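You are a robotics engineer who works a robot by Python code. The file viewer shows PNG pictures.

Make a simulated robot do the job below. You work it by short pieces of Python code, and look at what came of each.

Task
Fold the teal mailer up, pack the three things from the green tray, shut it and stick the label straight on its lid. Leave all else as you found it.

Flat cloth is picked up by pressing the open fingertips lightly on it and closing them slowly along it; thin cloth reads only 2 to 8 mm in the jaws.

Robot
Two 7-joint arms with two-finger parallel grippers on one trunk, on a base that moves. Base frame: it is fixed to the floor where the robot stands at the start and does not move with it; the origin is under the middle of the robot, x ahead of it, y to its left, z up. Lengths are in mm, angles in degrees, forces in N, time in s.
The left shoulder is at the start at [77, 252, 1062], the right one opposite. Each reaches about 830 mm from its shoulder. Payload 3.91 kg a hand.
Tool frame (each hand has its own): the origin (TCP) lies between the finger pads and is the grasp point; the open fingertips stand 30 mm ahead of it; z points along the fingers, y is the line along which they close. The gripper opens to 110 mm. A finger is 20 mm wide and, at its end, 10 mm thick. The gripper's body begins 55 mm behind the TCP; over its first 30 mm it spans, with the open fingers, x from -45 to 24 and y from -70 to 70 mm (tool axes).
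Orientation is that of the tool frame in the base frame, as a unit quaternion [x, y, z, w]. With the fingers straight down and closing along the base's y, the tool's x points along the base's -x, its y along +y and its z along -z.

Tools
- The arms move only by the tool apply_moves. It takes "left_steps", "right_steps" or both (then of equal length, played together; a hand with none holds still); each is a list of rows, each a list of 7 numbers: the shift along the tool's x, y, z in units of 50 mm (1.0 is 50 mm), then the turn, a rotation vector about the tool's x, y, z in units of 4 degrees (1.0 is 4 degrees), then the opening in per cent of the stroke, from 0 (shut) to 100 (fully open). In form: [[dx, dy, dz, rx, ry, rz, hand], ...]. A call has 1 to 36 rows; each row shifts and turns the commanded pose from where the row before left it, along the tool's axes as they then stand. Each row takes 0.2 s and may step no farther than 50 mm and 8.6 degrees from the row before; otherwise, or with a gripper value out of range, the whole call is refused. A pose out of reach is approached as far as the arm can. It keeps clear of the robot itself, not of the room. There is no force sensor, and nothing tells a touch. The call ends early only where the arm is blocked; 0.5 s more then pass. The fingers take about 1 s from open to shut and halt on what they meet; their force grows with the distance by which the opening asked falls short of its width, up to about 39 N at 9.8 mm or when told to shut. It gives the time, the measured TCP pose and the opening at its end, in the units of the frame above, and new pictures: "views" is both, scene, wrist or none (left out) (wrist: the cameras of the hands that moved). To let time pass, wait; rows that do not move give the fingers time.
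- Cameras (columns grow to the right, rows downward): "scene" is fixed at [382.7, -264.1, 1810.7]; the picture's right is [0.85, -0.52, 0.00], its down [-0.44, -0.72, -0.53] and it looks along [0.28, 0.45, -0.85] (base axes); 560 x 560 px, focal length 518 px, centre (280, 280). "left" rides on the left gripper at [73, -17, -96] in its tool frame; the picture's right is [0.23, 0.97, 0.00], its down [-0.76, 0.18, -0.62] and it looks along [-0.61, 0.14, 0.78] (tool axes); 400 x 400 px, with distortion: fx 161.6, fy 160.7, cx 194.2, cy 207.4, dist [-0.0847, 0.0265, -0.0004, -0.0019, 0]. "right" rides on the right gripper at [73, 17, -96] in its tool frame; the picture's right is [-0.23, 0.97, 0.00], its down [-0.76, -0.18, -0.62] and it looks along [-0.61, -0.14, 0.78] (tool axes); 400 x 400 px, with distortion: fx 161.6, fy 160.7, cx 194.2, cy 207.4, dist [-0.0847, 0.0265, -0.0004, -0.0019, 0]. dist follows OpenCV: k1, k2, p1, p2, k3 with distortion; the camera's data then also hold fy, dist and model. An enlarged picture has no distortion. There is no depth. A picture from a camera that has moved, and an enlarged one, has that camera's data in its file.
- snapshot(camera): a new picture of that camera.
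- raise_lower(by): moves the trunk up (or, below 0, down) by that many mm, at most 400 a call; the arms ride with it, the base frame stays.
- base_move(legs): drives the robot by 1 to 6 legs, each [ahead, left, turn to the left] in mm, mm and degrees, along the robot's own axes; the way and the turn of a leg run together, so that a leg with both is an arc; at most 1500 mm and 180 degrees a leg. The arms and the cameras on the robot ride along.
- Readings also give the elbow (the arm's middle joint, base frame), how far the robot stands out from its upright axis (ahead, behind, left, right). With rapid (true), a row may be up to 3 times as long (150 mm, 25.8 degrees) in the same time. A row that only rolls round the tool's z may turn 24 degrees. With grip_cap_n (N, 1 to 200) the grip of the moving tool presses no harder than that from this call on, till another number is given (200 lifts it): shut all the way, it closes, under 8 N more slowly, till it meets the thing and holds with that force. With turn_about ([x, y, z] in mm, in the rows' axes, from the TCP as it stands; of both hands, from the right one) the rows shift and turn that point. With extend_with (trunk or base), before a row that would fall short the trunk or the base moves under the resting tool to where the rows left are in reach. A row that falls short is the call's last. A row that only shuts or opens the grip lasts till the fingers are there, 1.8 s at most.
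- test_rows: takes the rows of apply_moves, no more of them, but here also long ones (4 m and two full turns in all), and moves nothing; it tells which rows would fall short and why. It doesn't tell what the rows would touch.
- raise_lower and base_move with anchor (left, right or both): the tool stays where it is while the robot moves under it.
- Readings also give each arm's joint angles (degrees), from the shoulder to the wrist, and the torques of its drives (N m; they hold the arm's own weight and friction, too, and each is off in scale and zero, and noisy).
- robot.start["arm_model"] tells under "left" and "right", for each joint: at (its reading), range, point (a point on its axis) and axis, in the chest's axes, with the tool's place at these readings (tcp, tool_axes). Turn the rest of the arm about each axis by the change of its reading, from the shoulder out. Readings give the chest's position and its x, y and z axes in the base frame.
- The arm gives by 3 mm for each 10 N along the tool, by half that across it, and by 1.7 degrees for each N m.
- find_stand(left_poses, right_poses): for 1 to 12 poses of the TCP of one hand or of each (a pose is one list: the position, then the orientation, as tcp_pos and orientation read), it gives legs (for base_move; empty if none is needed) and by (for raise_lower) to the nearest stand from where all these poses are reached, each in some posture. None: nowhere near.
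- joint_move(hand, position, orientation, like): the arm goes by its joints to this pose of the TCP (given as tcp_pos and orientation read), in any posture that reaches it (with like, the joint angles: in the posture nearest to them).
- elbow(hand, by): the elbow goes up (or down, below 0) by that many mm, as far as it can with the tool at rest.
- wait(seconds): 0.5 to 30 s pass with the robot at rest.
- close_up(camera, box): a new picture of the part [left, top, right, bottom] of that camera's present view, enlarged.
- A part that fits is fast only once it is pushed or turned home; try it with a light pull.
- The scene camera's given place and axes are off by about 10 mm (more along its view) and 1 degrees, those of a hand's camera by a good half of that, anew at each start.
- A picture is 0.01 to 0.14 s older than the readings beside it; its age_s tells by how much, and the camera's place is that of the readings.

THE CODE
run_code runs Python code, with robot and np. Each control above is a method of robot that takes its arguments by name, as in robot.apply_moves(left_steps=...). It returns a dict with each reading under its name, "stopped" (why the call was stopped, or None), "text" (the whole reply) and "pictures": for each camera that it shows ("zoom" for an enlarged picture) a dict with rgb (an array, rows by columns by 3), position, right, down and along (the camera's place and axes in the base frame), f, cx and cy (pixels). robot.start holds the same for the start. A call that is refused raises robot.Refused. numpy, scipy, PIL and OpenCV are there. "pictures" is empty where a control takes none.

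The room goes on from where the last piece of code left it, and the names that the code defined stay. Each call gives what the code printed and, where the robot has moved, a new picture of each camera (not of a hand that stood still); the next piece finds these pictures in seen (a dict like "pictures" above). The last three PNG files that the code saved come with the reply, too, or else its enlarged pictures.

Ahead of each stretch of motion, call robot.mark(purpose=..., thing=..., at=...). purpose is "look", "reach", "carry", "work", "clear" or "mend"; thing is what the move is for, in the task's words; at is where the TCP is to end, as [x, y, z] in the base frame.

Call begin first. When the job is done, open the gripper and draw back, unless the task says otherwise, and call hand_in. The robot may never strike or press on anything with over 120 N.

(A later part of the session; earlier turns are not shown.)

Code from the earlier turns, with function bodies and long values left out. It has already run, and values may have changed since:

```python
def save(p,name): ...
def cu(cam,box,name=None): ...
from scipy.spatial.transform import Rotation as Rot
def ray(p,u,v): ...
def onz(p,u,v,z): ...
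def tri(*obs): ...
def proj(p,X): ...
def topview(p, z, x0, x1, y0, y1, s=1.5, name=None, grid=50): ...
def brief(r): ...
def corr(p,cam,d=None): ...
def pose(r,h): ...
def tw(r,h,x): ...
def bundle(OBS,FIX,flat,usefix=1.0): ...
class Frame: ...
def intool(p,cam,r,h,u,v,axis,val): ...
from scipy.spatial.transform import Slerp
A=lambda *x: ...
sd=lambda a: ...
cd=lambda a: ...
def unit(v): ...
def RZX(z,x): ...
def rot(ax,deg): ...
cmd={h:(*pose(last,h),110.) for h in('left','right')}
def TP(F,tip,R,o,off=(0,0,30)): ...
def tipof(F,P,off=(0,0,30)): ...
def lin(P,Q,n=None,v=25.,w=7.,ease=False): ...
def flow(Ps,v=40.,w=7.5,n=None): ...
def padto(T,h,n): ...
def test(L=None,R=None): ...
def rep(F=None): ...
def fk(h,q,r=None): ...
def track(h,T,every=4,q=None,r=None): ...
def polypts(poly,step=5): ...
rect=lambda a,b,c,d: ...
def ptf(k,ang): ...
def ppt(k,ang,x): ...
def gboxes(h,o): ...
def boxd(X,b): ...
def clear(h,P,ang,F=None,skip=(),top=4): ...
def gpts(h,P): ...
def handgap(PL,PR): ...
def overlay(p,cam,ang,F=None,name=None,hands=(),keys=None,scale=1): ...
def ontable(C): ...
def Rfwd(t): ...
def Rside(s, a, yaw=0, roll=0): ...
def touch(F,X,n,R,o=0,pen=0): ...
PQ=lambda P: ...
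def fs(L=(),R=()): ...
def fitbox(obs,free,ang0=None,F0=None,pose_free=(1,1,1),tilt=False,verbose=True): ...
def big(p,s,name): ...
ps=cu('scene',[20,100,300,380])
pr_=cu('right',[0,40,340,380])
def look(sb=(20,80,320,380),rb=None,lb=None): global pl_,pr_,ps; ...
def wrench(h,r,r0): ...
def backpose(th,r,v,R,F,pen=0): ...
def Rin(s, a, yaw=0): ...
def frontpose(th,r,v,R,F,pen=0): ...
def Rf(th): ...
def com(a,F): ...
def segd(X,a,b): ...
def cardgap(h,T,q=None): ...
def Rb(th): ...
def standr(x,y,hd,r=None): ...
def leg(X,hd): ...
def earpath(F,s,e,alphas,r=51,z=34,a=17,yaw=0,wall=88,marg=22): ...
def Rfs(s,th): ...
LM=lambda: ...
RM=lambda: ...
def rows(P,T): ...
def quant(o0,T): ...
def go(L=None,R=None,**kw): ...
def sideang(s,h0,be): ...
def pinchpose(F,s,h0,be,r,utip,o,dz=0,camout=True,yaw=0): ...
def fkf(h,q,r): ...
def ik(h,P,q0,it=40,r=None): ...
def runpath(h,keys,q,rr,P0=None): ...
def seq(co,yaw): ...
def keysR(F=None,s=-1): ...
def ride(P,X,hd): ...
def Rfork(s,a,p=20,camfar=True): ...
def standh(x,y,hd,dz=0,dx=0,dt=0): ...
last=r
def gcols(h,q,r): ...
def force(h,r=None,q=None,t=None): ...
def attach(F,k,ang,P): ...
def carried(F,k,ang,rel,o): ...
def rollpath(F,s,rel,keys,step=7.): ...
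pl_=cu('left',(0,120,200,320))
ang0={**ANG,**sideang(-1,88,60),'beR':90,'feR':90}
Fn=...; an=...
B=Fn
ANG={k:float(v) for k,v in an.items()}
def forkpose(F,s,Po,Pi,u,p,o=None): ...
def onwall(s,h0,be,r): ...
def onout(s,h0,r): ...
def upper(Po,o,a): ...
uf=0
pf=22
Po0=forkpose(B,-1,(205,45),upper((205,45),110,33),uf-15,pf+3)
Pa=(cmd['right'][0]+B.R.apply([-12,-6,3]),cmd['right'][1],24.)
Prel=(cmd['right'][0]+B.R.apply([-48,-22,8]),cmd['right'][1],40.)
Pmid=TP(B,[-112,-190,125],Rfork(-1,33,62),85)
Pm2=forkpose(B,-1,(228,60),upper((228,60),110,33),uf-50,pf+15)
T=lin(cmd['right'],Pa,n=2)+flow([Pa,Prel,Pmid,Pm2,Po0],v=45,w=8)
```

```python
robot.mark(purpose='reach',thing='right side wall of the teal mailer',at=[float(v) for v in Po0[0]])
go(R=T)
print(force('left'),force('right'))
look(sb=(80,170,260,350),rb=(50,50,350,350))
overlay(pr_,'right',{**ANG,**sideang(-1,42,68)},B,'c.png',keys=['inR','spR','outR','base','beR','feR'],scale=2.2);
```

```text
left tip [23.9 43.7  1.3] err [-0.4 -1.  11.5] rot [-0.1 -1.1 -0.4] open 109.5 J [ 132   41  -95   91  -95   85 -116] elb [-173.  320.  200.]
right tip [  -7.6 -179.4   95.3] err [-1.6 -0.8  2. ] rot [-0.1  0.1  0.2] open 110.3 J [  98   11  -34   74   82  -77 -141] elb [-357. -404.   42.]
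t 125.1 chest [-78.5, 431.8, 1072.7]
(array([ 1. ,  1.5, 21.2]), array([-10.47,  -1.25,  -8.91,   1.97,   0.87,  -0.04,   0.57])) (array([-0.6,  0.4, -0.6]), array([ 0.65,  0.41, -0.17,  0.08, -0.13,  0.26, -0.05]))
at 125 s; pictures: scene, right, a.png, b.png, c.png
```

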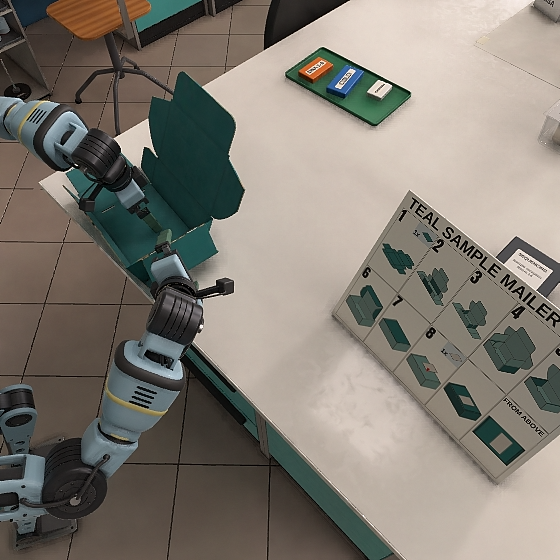

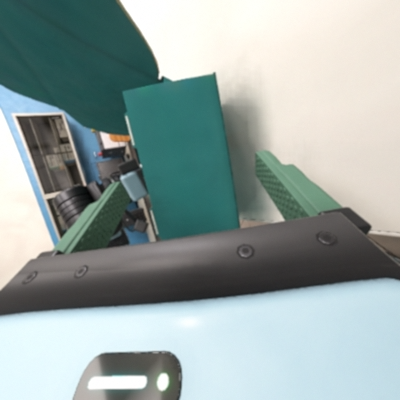

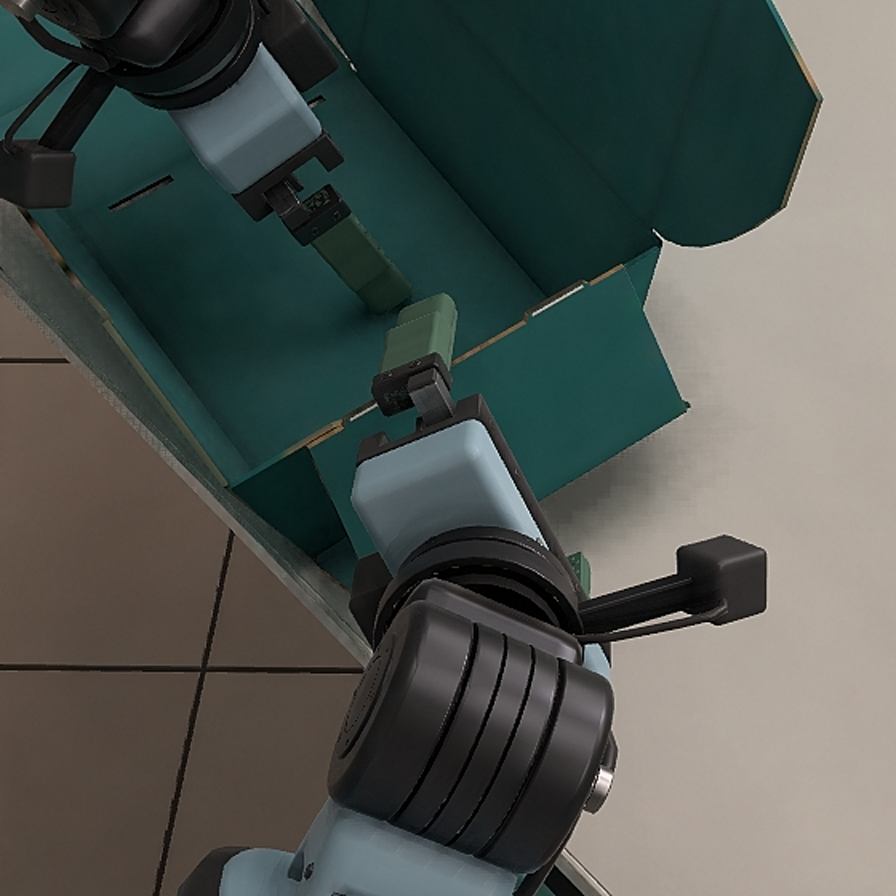

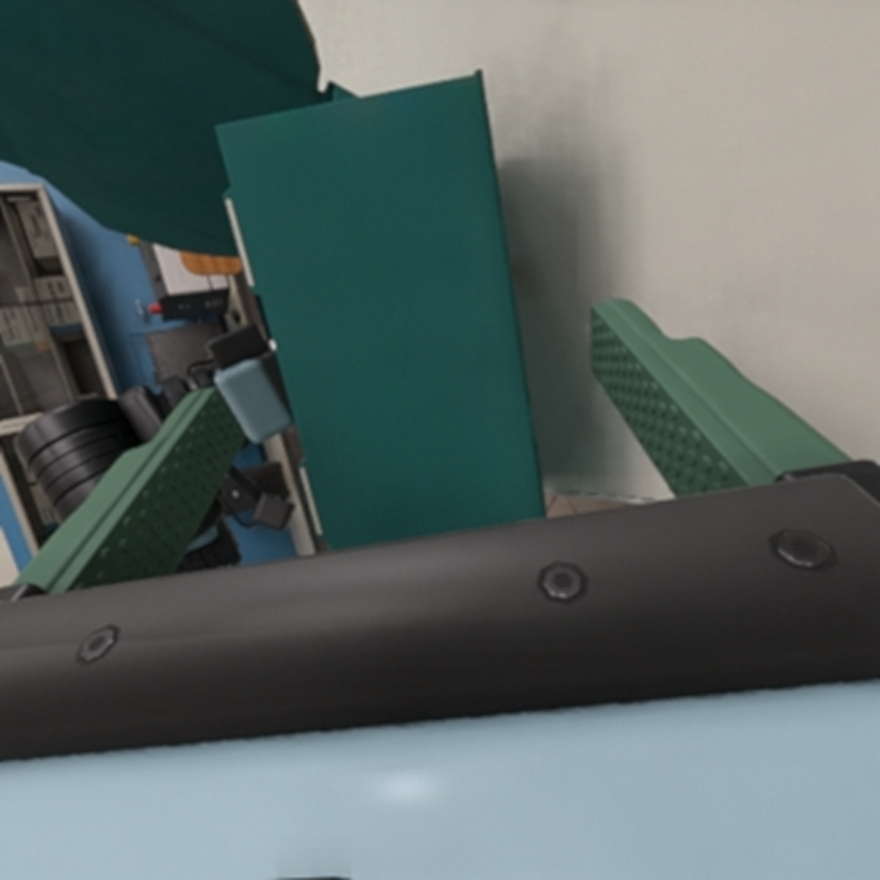

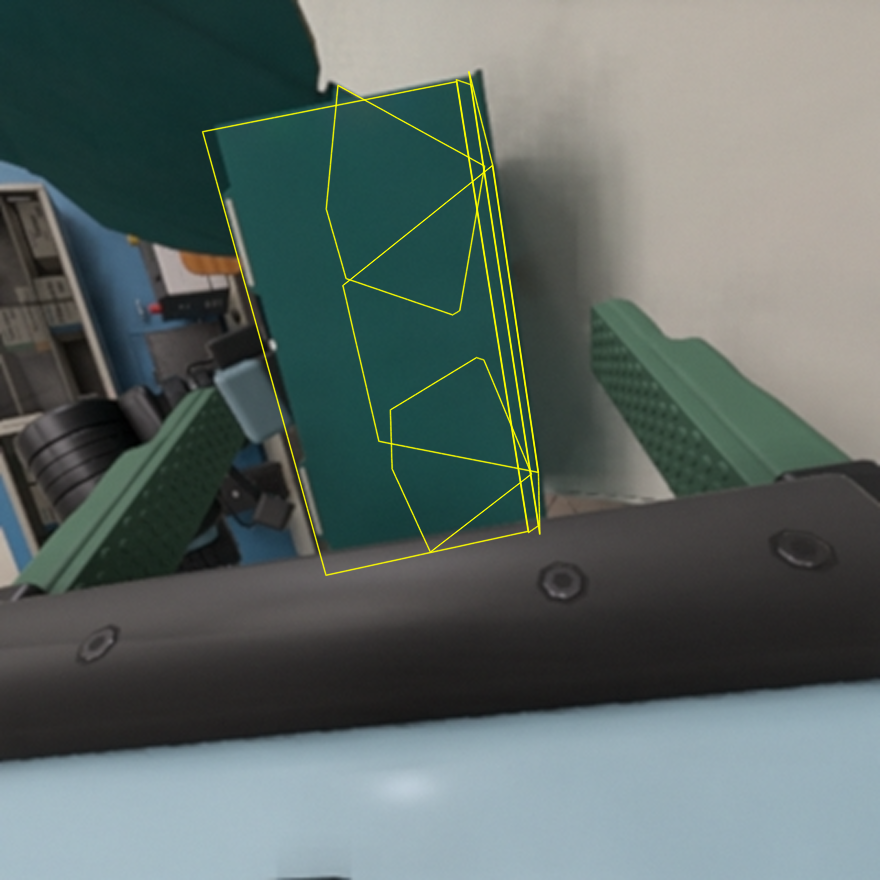

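```python
ang0={**ANG,**sideang(-1,42,70)}
Fn,an=fitbox([('scene',ps,1.6,{'G':(308,446),'G2':(623,266),'R':(690,404),'C':(141,193),'BR':(658,243),'FR':(230,486)}),('right',pr_,2.2,{'G2':(217,127),'R':(480,72)})],['outR','inR','spR','back','front'],ang0,pose_free=(0,0,0))
h0r=an['outR'];ber=an['spR']+an['inR'];print(h0r,ber)
keysF=[(onout(-1,40,45),None,40,ber),(onout(-1,55,45),None,55,ber),(onout(-1,72,45),None,72,ber),(onout(-1,88,45),None,88,ber)]
FK=[forkpose(B,-1,po,upper(po,110,33),uf,pf) for po,_,_,_ in keysF];ST=[(k[2],k[3]) for k in keysF]
for be,ro in((74,42),(90,40),(105,38),(120,37),(135,35),(150,33),(165,31),(176,30)):
    FK.append(forkpose(B,-1,onout(-1,89,ro),onwall(-1,89,be,48),uf,pf));ST.append((89,be))
for P,(h0,be) in zip(FK,ST):
    print((h0,round(be)),round(P[2]),tipof(B,P).round(),clear('right',P,{**ANG,'back':66 if be<80 else 82,**sideang(-1,h0,be)},skip=[('tip+1','outR'),('tip+1','beR'),('tip+1','feR')],top=3))
```

```text
s G 0.2; s G2 0.5; s R 0.8; s C 0.9; s BR 0.3; s FR 1.8; r G2 1.3; r R 1.0; 
frame in TF [100.7  25.5   0. ] yaw -6.23 dz,pitch,roll [-0.  0.  0.] {'back': 65.9, 'front': 74.5, 'lid': -1.9, 'flR': 0.0, 'flL': 0.7, 'beL': -8.4, 'beR': 90.0, 'outR': 38.7, 'outL': 0.4, 'feL': -5.2, 'feR': 90.0, 'spR': 21.8, 'inR': 48.1}
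38.66147719694516 69.83227372232722
(40, 70) 110 [   9. -126.   74.] [(3.4, 'fing+1', 'outR'), (4.1, 'fing+1', 'spR'), (4.1, 'tip+1', 'spR')]
(55, 70) 110 [   9. -118.   83.] [(9.5, 'fing+1', 'outR'), (12.4, 'fing+1', 'spR'), (12.4, 'tip+1', 'spR')]
(72, 70) 110 [   9. -106.   89.] [(9.0, 'tip-1', 'inR'), (15.8, 'fing+1', 'outR'), (20.7, 'fing+1', 'spR')]
(88, 70) 110 [  9. -94.  92.] [(20.6, 'fing+1', 'outR'), (26.7, 'fing+1', 'feR'), (26.8, 'tip+1', 'spR')]
(89, 74) 76 [  9. -97.  72.] [(1.6, 'tip-1', 'inR'), (18.6, 'fing+1', 'outR'), (21.4, 'fing-1', 'inR')]
(89, 90) 70 [  9. -95.  64.] [(1.7, 'tip-1', 'inR'), (16.0, 'fing+1', 'outR'), (19.6, 'fing-1', 'inR')]
(89, 105) 63 [  9. -95.  57.] [(1.6, 'tip-1', 'inR'), (13.4, 'fing+1', 'outR'), (17.2, 'fing-1', 'inR')]
(89, 120) 54 [  9. -97.  50.] [(1.5, 'tip-1', 'inR'), (10.4, 'fing+1', 'outR'), (15.0, 'fing-1', 'inR')]
(89, 135) 44 [   9. -100.   44.] [(1.2, 'tip-1', 'inR'), (7.5, 'fing+1', 'outR'), (11.9, 'fing-1', 'inR')]
(89, 150) 34 [   9. -104.   39.] [(0.9, 'tip-1', 'inR'), (4.9, 'fing+1', 'outR'), (8.5, 'fing-1', 'inR')]
(89, 165) 22 [   9. -109.   35.] [(0.4, 'tip-1', 'inR'), (3.0, 'fing+1', 'outR'), (4.3, 'fing-1', 'inR')]
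(89, 176) 13 [   9. -113.   33.] [(-0.2, 'fing-1', 'inR'), (-0.2, 'fing-1', 'spR'), (-0.1, 'tip-1', 'inR')]
at 125 s; pictures: none, as the robot has not moved
```

```python
Pin=forkpose(B,-1,(166,30),upper((166,30),110,33),uf-3,pf)
T=flow([cmd['right'],Pin]+FK[1:4],v=18,w=6)
T+=lin(FK[3],FK[4],n=4)+lin(FK[4],FK[5],n=3)+lin(FK[5],FK[6],n=3)+lin(FK[6],FK[7],n=3)
print(len(T),test(R=T))
robot.mark(purpose='work',thing='right side wall of the teal mailer',at=[float(v) for v in FK[-1][0]])
go(R=T)
print(force('left'),force('right'))
look(sb=(80,170,260,350),rb=(50,50,350,350))
overlay(pr_,'right',{**ANG,'back':80,'front':80,**sideang(-1,89,120)},B,'c.png',keys=['inR','spR','outR','base','beR','feR'],scale=2.2);
```

```text
20 every row is in reach
left tip [23.9 43.6  1.4] err [-0.7 -1.  11.5] rot [-0.  -1.7 -0.5] open 109.5 J [ 132   40  -95   91  -96   85 -116] elb [-171.  319.  201.]
right tip [  7.6 -86.8  79.4] err [-2.3  8.  27.8] rot [ 4.3 -1.7  0.3] open 58.1 J [ 111   -2  -50   65   67  -83 -136] elb [-315. -333.  114.]
t 129.6 chest [-80.0, 433.1, 1072.6]
(array([ 6.4, -3.1, 18.5]), array([-10.25,   0.41,  -8.88,   2.8 ,   1.52,   0.89,   0.58])) (array([ 3.2, 12.5, 38.2]), array([-19.97,   9.71, -14.7 , -10.68,  -3.34,  -7.61,  -0.74]))
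at 131 s; pictures: scene, right, a.png, b.png, c.png
```

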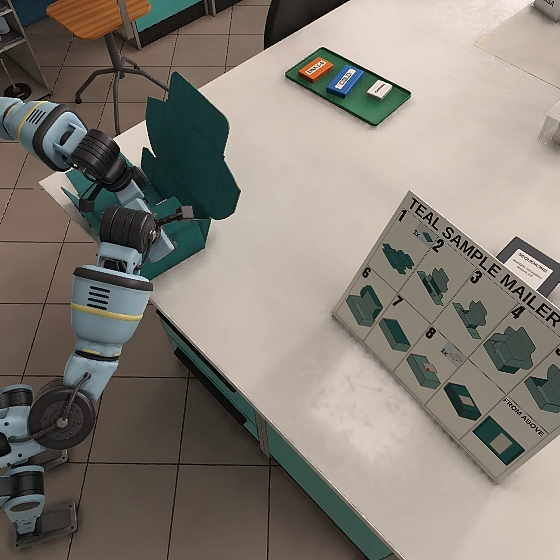

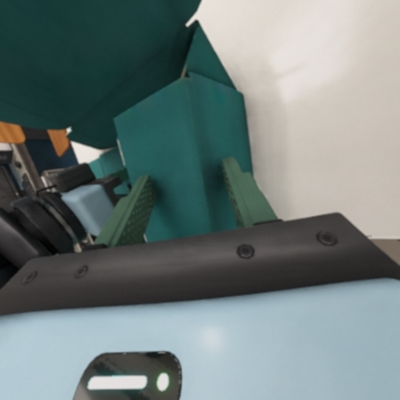

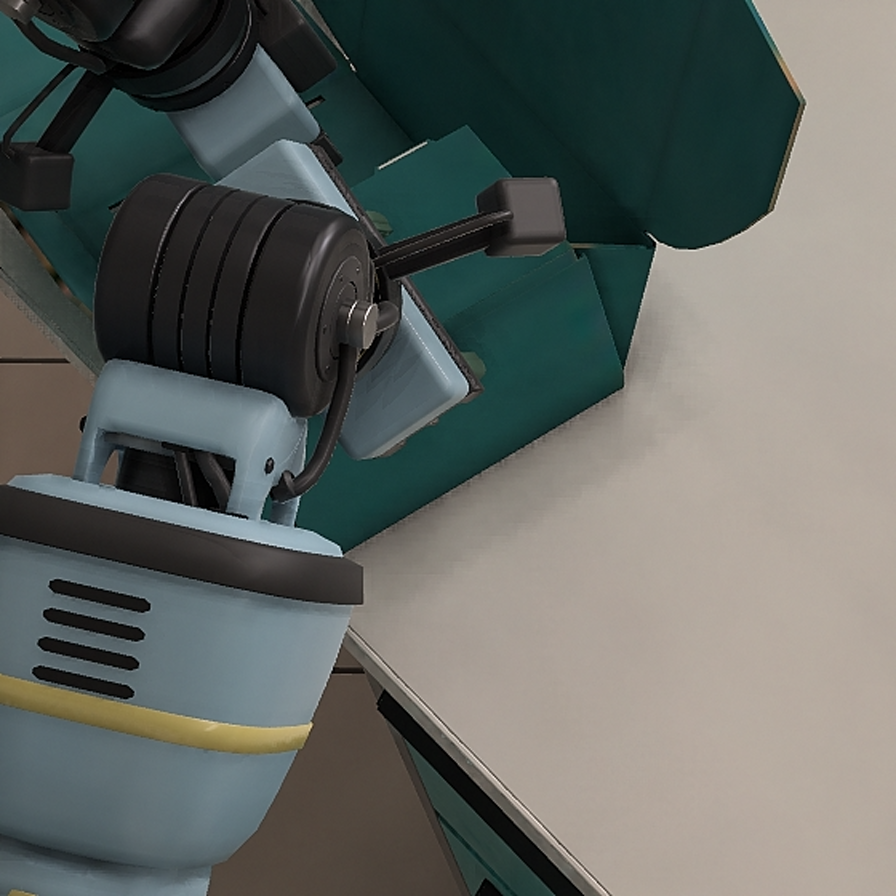

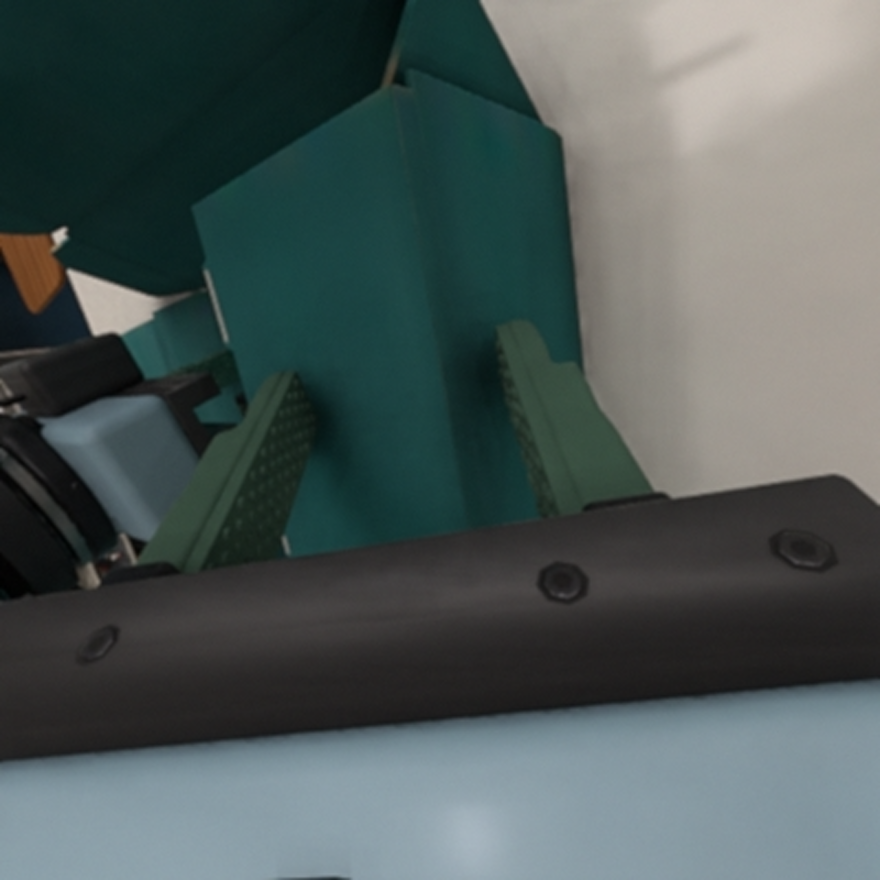

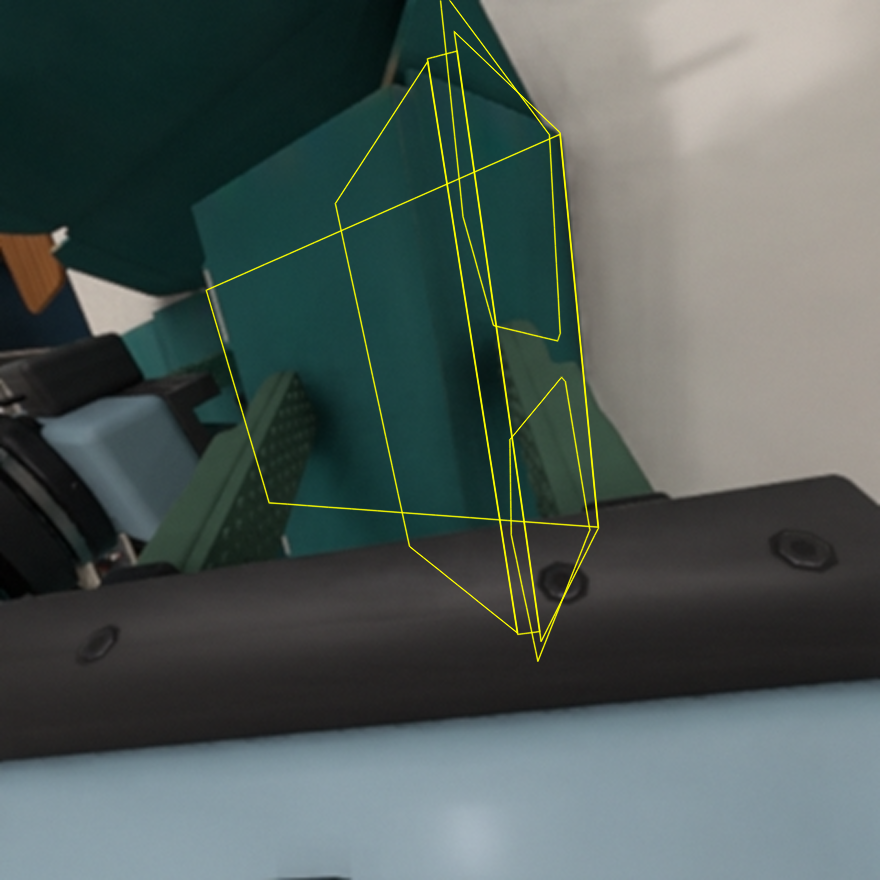

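```python
pl_=cu('left',(0,100,240,340));big(pl_,2.2,'a.png')
ang0={**ANG,**sideang(-1,100,60),'beR':120,'feR':100}
Fn,an=fitbox([('scene',ps,1.6,{'G2':(467,126),'R':(587,258),('outR',76.5,-117.5,-2.5):(624,385),'BR':(654,245),'Q':(803,102),('beR',149,-138,-1.5):(575,245)}),('right',pr_,2.2,{'G2':(193,208),'R':(407,72),('outR',76.5,-117.5,-2.5):(560,133)})],['outR','inR','spR','back','beR'],ang0,pose_free=(1,1,1))
overlay(pl_,'left',an,Fn,'b.png',scale=2.2)
overlay(pr_,'right',an,Fn,'c.png',scale=2.2);
```

```text
s G2 1.3; s R 1.9; s ('outR', 76.5, -117.5, -2.5) 0.3; s BR 2.1; s Q 0.3; s ('beR', 149, -138, -1.5) 7.7; r G2 1.0; r R 1.0; r ('outR', 76.5, -117.5, -2.5) 0.4; 
frame in TF [101.2  26.6   0. ] yaw -6.67 dz,pitch,roll [-0. -0.  0.] {'back': 68.7, 'front': 74.3, 'lid': -1.9, 'flR': 0.0, 'flL': 0.7, 'beL': -8.4, 'beR': 125.2, 'outR': 97.2, 'outL': 0.4, 'feL': -5.2, 'feR': 100.0, 'spR': 54.9, 'inR': 20.1}
at 131 s; pictures: a.png, b.png, c.png
```

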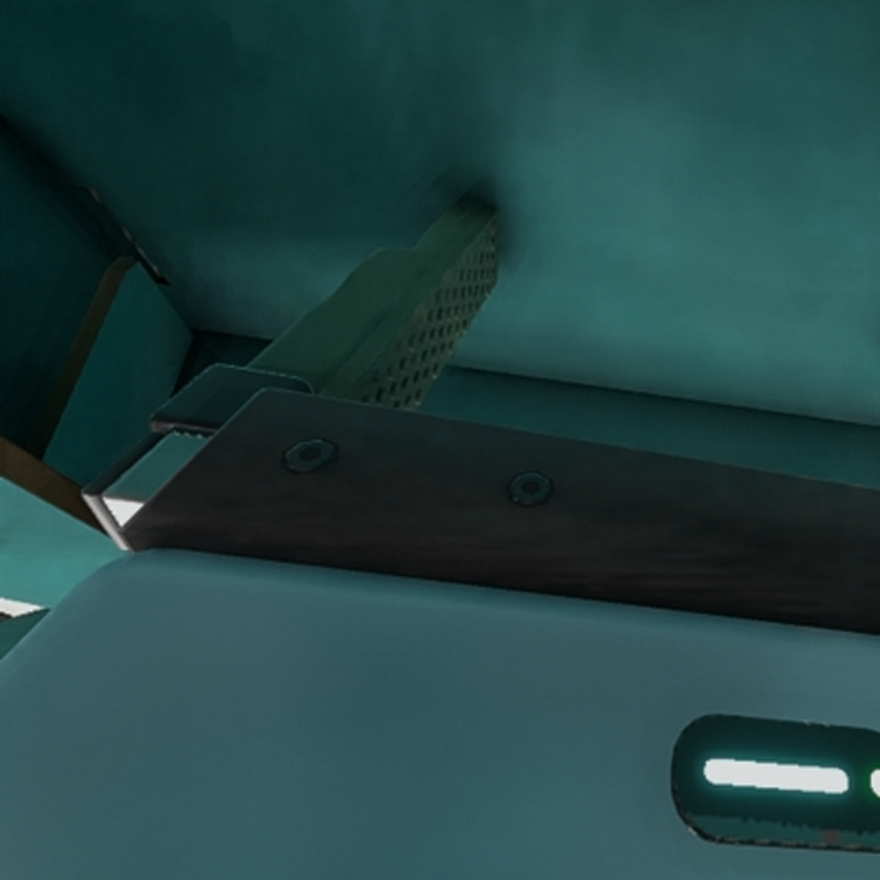

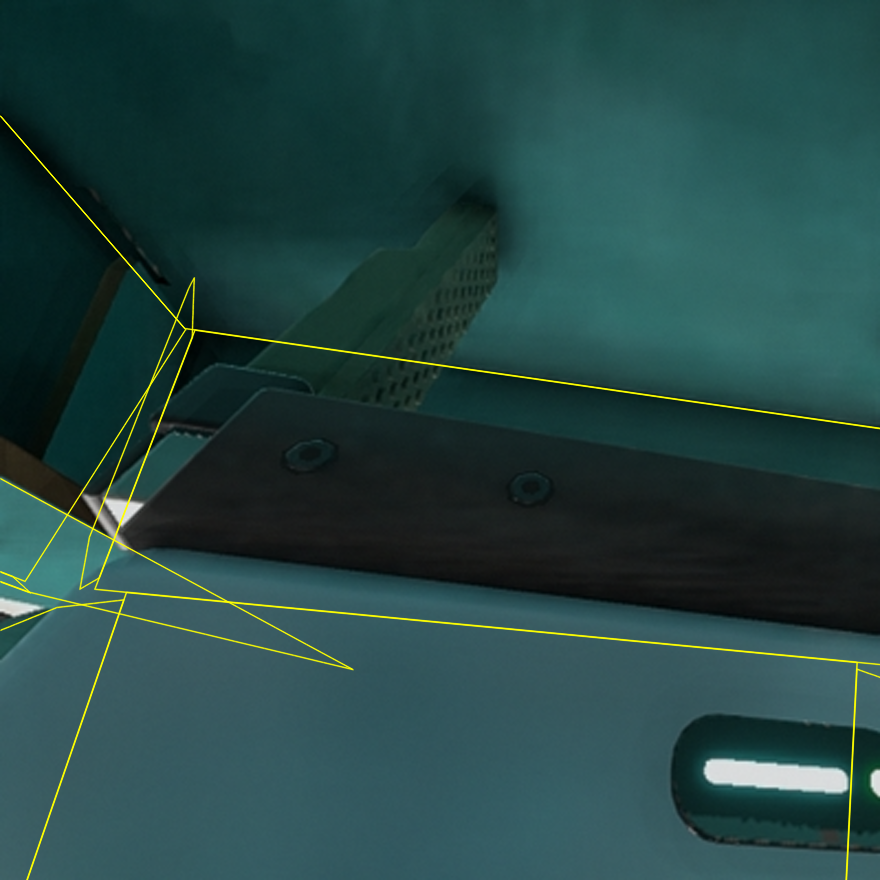

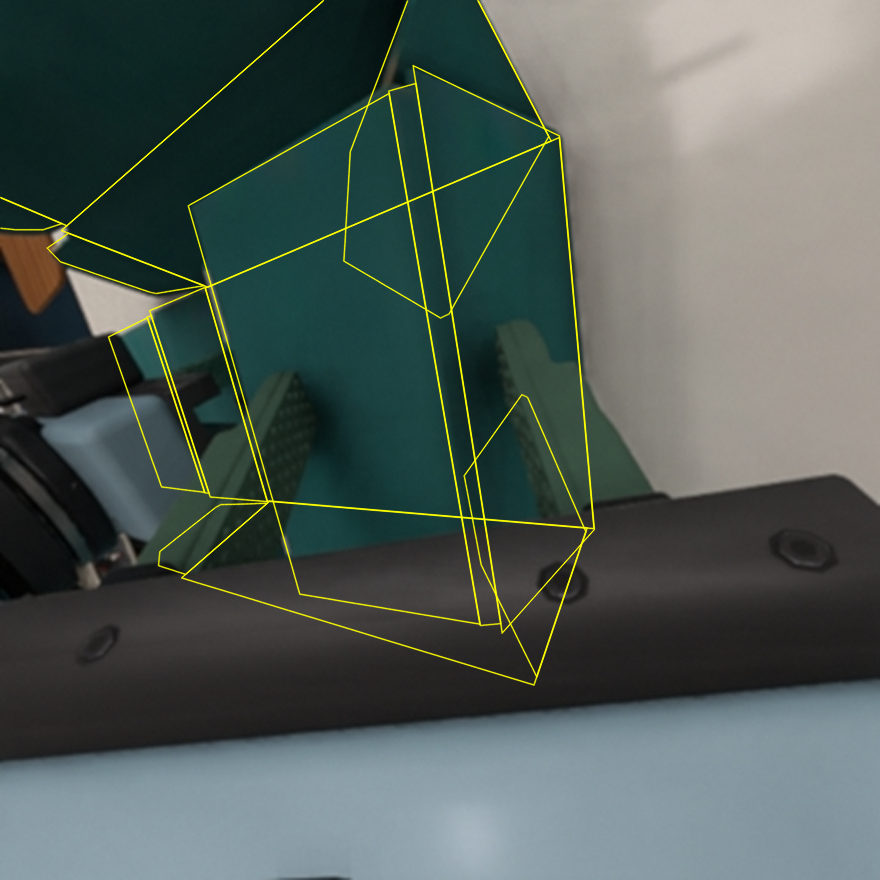

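```python
m_=RM();c_=cmd['right']
Pe=(m_[0]+0.4*(c_[0]-m_[0]),Slerp([0,1],Rot.concatenate([m_[1],c_[1]]))(0.4),58.)
robot.mark(purpose='mend',thing='right side wall of the teal mailer',at=[float(v) for v in Pe[0]])
go(R=lin(c_,Pe,n=2))
print(force('left'),force('right'))
look(sb=(50,110,230,290),rb=(50,0,350,300))
pl_=robot.snapshot(camera='left')['pictures']['left'];big(pl_,2.2,'c.png')
```

```text
left tip [23.8 43.5  1.3] err [-0.5 -1.  11.5] rot [-0.2 -1.2 -0.7] open 109.5 J [ 132   41  -95   91  -95   85 -116] elb [-171.  319.  201.]
right tip [  7.7 -87.   76.7] err [-0.7  3.3  8.6] rot [ 1.  -0.4  0.2] open 58.8 J [ 112   -2  -50   64   67  -84 -137] elb [-313. -333.  117.]
t 132.0 chest [-79.2, 431.3, 1073.8]
(array([ 2.2,  0.2, 20.1]), array([-10.32,  -0.62,  -8.58,   2.07,   0.98,   0.19,   0.56])) (array([1.4, 2.7, 9. ]), array([-4.4 ,  2.11, -4.21, -2.04, -0.97, -1.79, -0.18]))
at 132 s; pictures: scene, a.png, b.png, c.png
```

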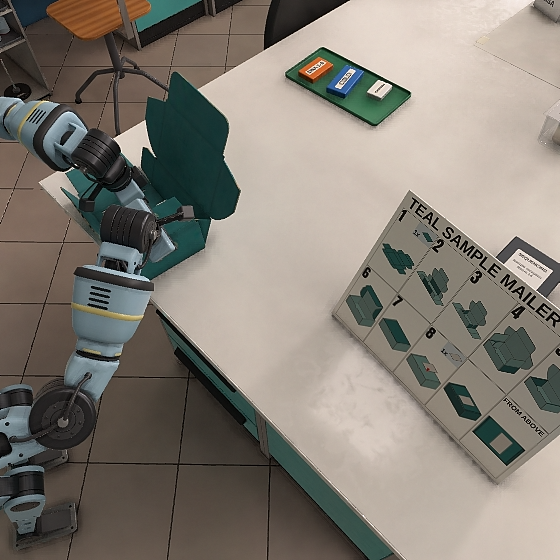

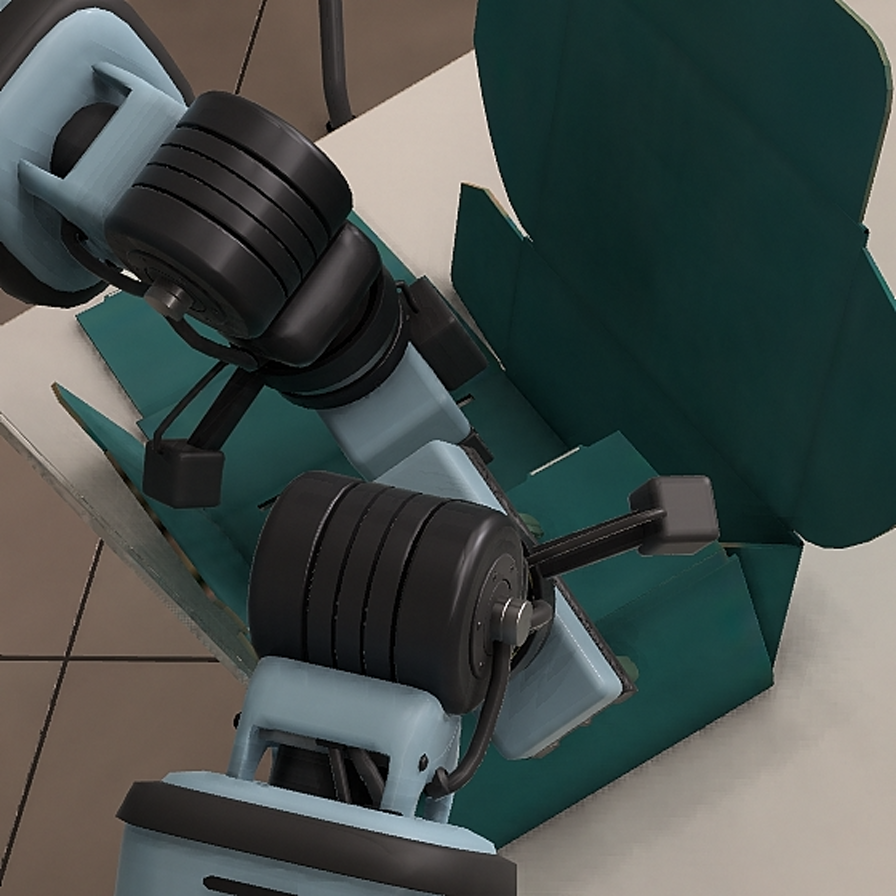

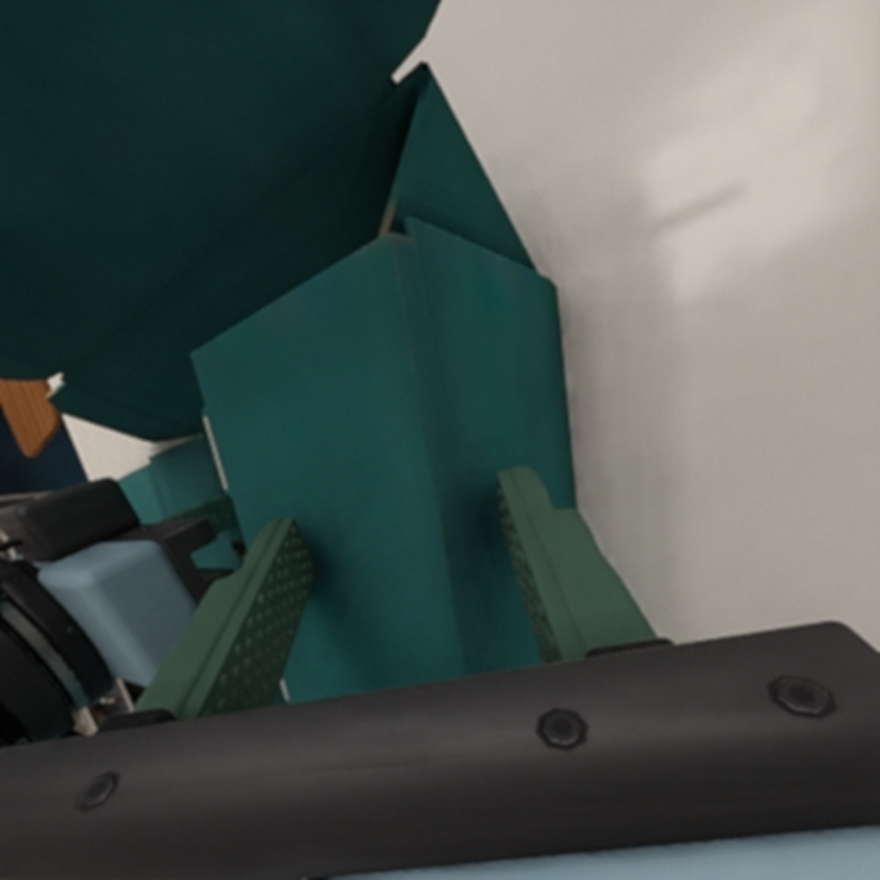

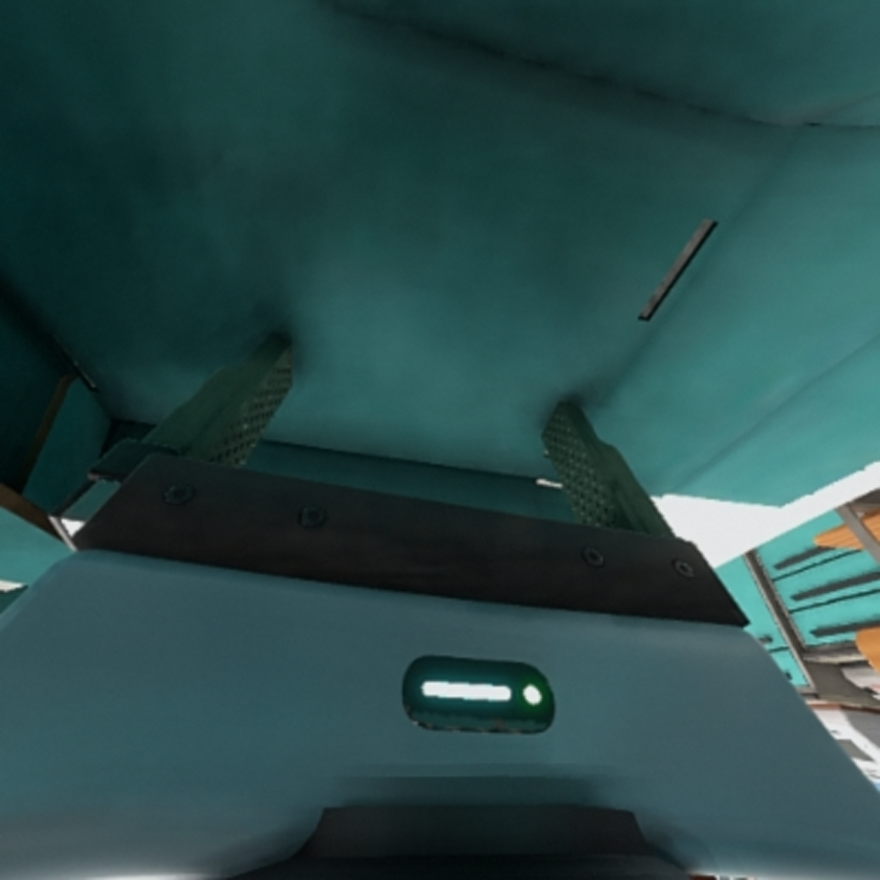

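```python
ang0={**ANG,**sideang(-1,97,74),'beR':115,'feR':100,'back':68.7}
obs=[('scene',ps,1.6,{'G2':(618,432),'R':(738,559),('outR',76.5,-117.5,-2.5):(774,684),'BR':(803,543),'J':(55,384),'S1':(462,183),'S0':(452,283),'H':(76,318),'M':(503,368),'TR':(863,228)}),('right',pr_,2.2,{'G2':(192,354),'R':(406,218),('outR',76.5,-117.5,-2.5):(555,283),'BR':(425,64)}),('left',pl_,2.2,{'P0':(72,377),'C':(680,270),'L':(110,421),'F':(805,124)})]
Fn,an=fitbox(obs,['outR','inR','spR','back','beR','front','beL','lid'],ang0,pose_free=(1,1,1),tilt=True)
overlay(pl_,'left',an,Fn,'b.png',scale=2.2,hands=[('left',LM())])
overlay(ps,'scene',an,Fn,'a.png',scale=1.6)
print(clear('left',LM(),an,Fn,top=6));print(clear('right',RM(),an,Fn,top=6))
for k,X in(('beR',(147.5,-162,-1.5)),('feR',(-147.5,-162,-1.5)),('inR',(0,-277.5,0)),('inR',(0,-202.5,0)),('inR',(0,-215,0))): print(k,ppt(k,an,X).round(1))
z=cu('left',(0,180,100,280));big(z,1.5,'c.png')
```

```text
s G2 0.5; s R 1.9; s ('outR', 76.5, -117.5, -2.5) 0.9; s BR 1.5; s J 0.1; s S1 0.7; s S0 0.5; s H 1.1; s M 1.9; s TR 0.3; r G2 0.4; r R 2.0; r ('outR', 76.5, -117.5, -2.5) 0.5; r BR 0.5; l P0 0.4; l C 1.7; l L 1.2; l F 1.4; 
frame in TF [100.2  26.5   0. ] yaw -6.01 dz,pitch,roll [-0.6  0.3  0.1] {'back': 67.6, 'front': 69.5, 'lid': 0.4, 'flR': 0.0, 'flL': 0.7, 'beL': -8.7, 'beR': 115.7, 'outR': 95.7, 'outL': 0.4, 'feL': -5.2, 'feR': 100.0, 'spR': 30.7, 'inR': 46.4}
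[(-0.9, 'tip+1', 'base'), (0.2, 'tip-1', 'base'), (1.7, 'tip+1', 'table'), (2.0, 'tip-1', 'table'), (2.4, 'body', 'inR'), (2.4, 'car-1', 'inR')]
[(-0.0, 'tip+1', 'outR'), (0.1, 'tip-1', 'inR'), (8.2, 'tip+1', 'spR'), (13.5, 'fing+1', 'outR'), (13.5, 'fing+1', 'spR'), (14.1, 'tip+1', 'inR')]
beR [ 63.2 -94.1  80.6]
feR [ -57.7 -106.4   80.8]
inR [ -0.5 -31.4  89.1]
inR [  -0.5 -105.8   79.6]
inR [ -0.5 -93.4  81.2]
at 132 s; pictures: b.png, a.png, c.png
```

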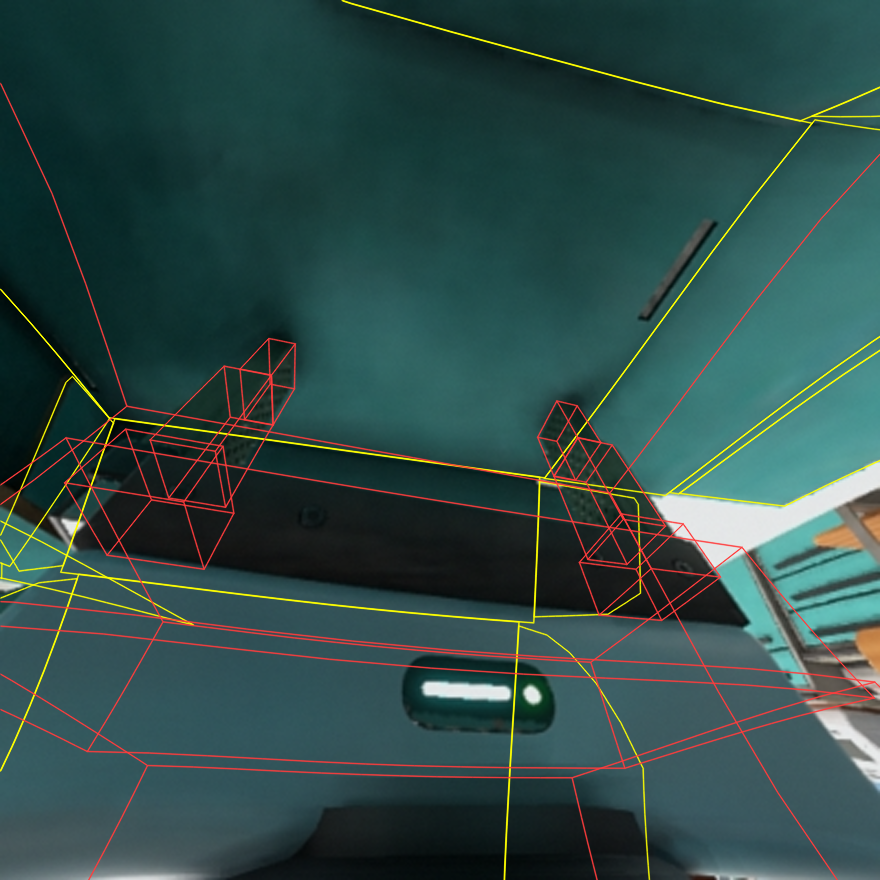

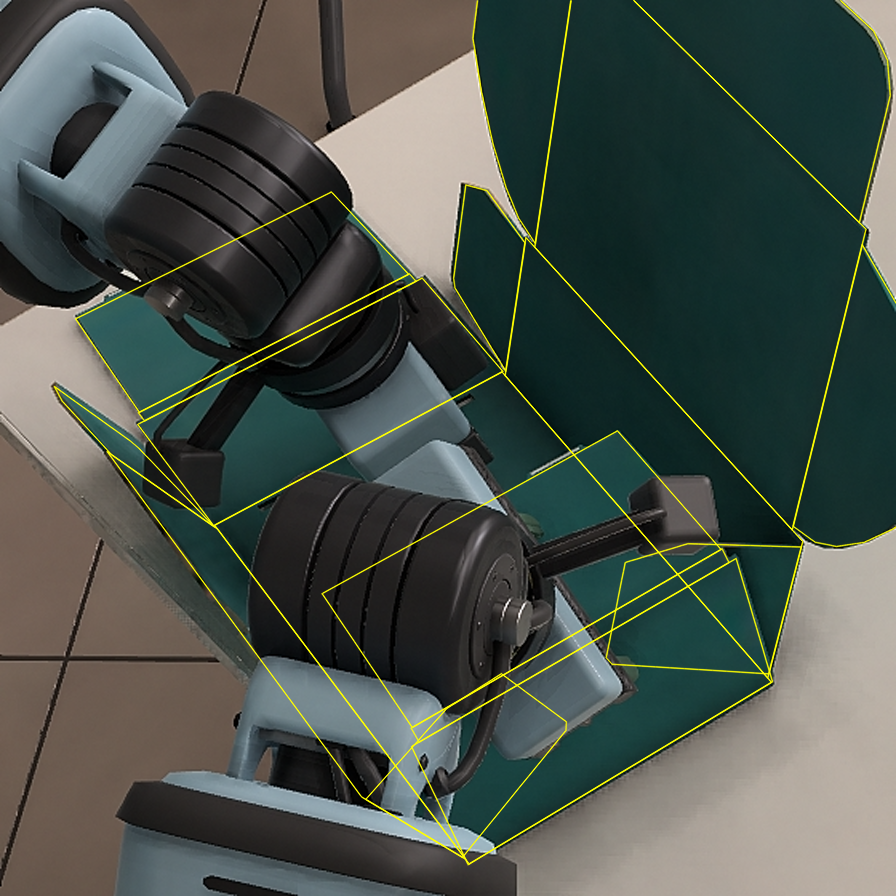

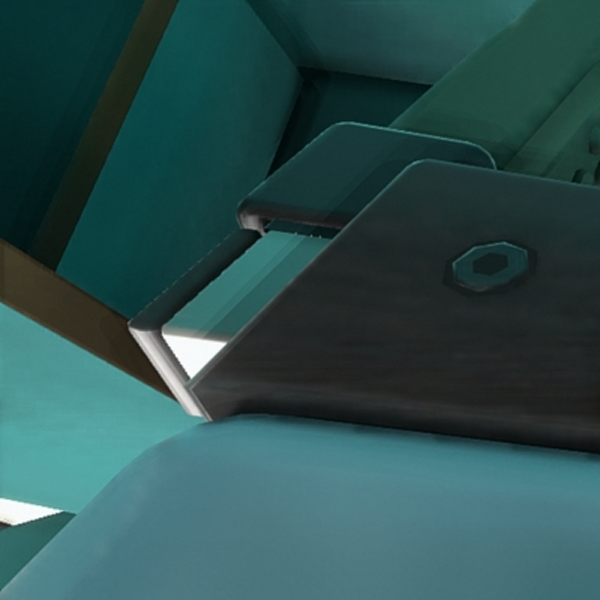

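```python
B=Fn;ANG={k:float(v) for k,v in an.items() if k!='_T'}
def wallgrip(F,w,vtip,s,o,a=17,du=0,yaw=0):
    """left hand on the back wall's left end: tip s along the wall (leaning w) from its hinge"""
    Rw=rot([0,1,0],90-w);X=A(76+du,vtip,-1.5)+Rw.apply([0,0,s])
    return TP(F,X,Rw*Rside(1,a,yaw),o)
Lg0=wallgrip(B,76,205,52,70,a=22,du=14);Lg1=wallgrip(B,76,104,48,56,du=12);Lg2=wallgrip(B,76,104,48,8,du=4);Lg3=wallgrip(B,90,104,48,0)
m_=LM();La=(m_[0]+A(0,0,1),cmd['left'][1],110.)
Lb=TP(B,[22,62,22],Rfwd(13),104);Lc=TP(B,[10,130,115],rot([1,0,0],-20)*rot([0,0,1],30)*Rfwd(13),85)
Ld=TP(B,[55,215,90],Rside(1,40,15),72)
TL=flow([La,Lb,Lc,Ld,Lg0],v=45,w=8)
print(len(TL),test(L=[La]+TL+lin(Lg0,Lg1)+lin(Lg1,Lg3,n=3)))
print([clear('left',P,ANG,top=1)[0] for P in TL[1::2]]);print([handgap(P,RM())[0] for P in TL[::2]])
print(clear('left',Lg1,ANG));print(clear('left',Lg2,{**ANG,'back':76,'beL':0}));print(clear('left',Lg3,{**ANG,'back':90,'beL':0},top=8))
q=track('left',TL+lin(Lg0,Lg1)+lin(Lg1,Lg3,n=3),every=4)
```

```text
22 every row is in reach
[(37.7, 'tip+1', 'outL'), (71.6, 'tip-1', 'back'), (78.8, 'tip-1', 'lid'), (70.8, 'tip-1', 'flL'), (59.5, 'tip-1', 'flL'), (51.0, 'tip-1', 'flL'), (50.0, 'tip-1', 'flL'), (53.5, 'tip-1', 'flL'), (54.4, 'tip-1', 'beL'), (31.8, 'tip-1', 'beL'), (23.0, 'body2', 'table')]
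[43.5, 81.8, 116.4, 148.4, 178.9, 211.0, 240.9, 252.6, 250.5, 251.3, 257.2]
[(4.1, 'body', 'beL'), (5.0, 'cam', 'flL'), (8.2, 'body2', 'table'), (13.5, 'body', 'table')]
[(-3.4, 'car+1', 'beL'), (-1.4, 'fing+1', 'beL'), (-1.4, 'tip+1', 'back'), (-1.4, 'tip+1', 'beL')]
[(-3.5, 'car+1', 'beL'), (-3.5, 'car-1', 'beL'), (-1.5, 'fing+1', 'beL'), (-1.5, 'fing-1', 'beL'), (-1.5, 'tip+1', 'back'), (-1.5, 'tip+1', 'beL'), (-1.5, 'tip-1', 'back'), (-1.5, 'tip-1', 'beL')]
l 0 [ 134.   43.  -94.   91.  -93.   88. -114.] err 0.0 elbow [-179.  331.  212.] wrist [-28.  64. 238.]
l 4 [140.  53. -88.  92. -83.  92. -99.] err 0.0 elbow [-210.  387.  229.] wrist [-32. 150. 316.]
l 8 [138.  61. -85.  89. -74.  88. -84.] err 0.0 elbow [-235.  426.  214.] wrist [-15. 235. 318.]
l 12 [134.  68. -84.  83. -63.  82. -71.] err 0.0 elbow [-257.  454.  194.] wrist [  5. 321. 286.]
l 16 [128.  73. -84.  80. -52.  71. -57.] err 0.0 elbow [-274.  472.  177.] wrist [ 12. 374. 239.]
l 20 [118.  56. -82.  44. -30.  88. -75.] err 0.0 elbow [-211.  401.  149.] wrist [ 98. 406. 154.]
l 24 [114.  49. -80.  39. -24.  87. -76.] err 0.0 elbow [-190.  363.  130.] wrist [118. 352. 116.]
l 28 [110.  55. -78.  58. -24.  71. -81.] err 0.0 elbow [-209.  394.  122.] wrist [ 89. 314. 110.]
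l 29 [109.  57. -77.  64. -25.  68. -84.] err 0.0 elbow [-218.  408.  122.] wrist [ 76. 314. 111.]
at 132 s; pictures: scene
```

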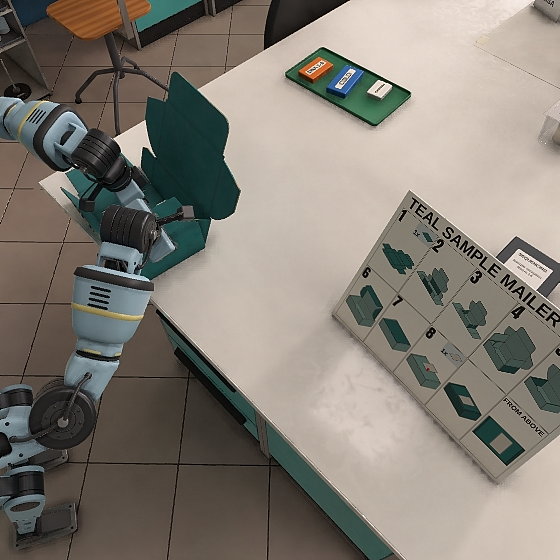

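```python
Pr=(cmd['right'][0]+A(0,0,-5),cmd['right'][1],58.)
robot.mark(purpose='mend',thing='back wall of the teal mailer',at=[float(v) for v in Lg0[0]])
go(L=[cmd['left']]+lin(cmd['left'],La,n=2)+TL,R=lin(cmd['right'],Pr,n=1))
print(force('left'),force('right'))
look(sb=(50,110,230,290),lb=(50,30,350,330))
overlay(pl_,'left',ANG,B,'b.png',scale=2.2);
```

```text
left tip [102.  203.7  46.8] err [-0.8 -1.2 -2.2] rot [-0.1 -0.6  0.2] open 69.6 J [116  47 -80  24 -29  99 -81] elb [-180.  352.  140.]
right tip [  8.3 -88.3  74. ] err [-0.7  2.7 10.8] rot [ 1.5 -0.6  0.3] open 59.0 J [ 111   -2  -50   65   67  -83 -136] elb [-312. -333.  111.]
t 138.3 chest [-76.9, 432.7, 1072.8]
(array([ 0.5,  1. , -3.8]), array([ 3.53, -0.58, -0.87,  0.84, -0.08,  0.06,  0.14])) (array([-2.7,  3.9, 13. ]), array([-6.4 ,  3.87, -5.01, -3.93, -1.68, -1.88, -0.21]))
at 138 s; pictures: scene, right, left, a.png, c.png, b.png
```

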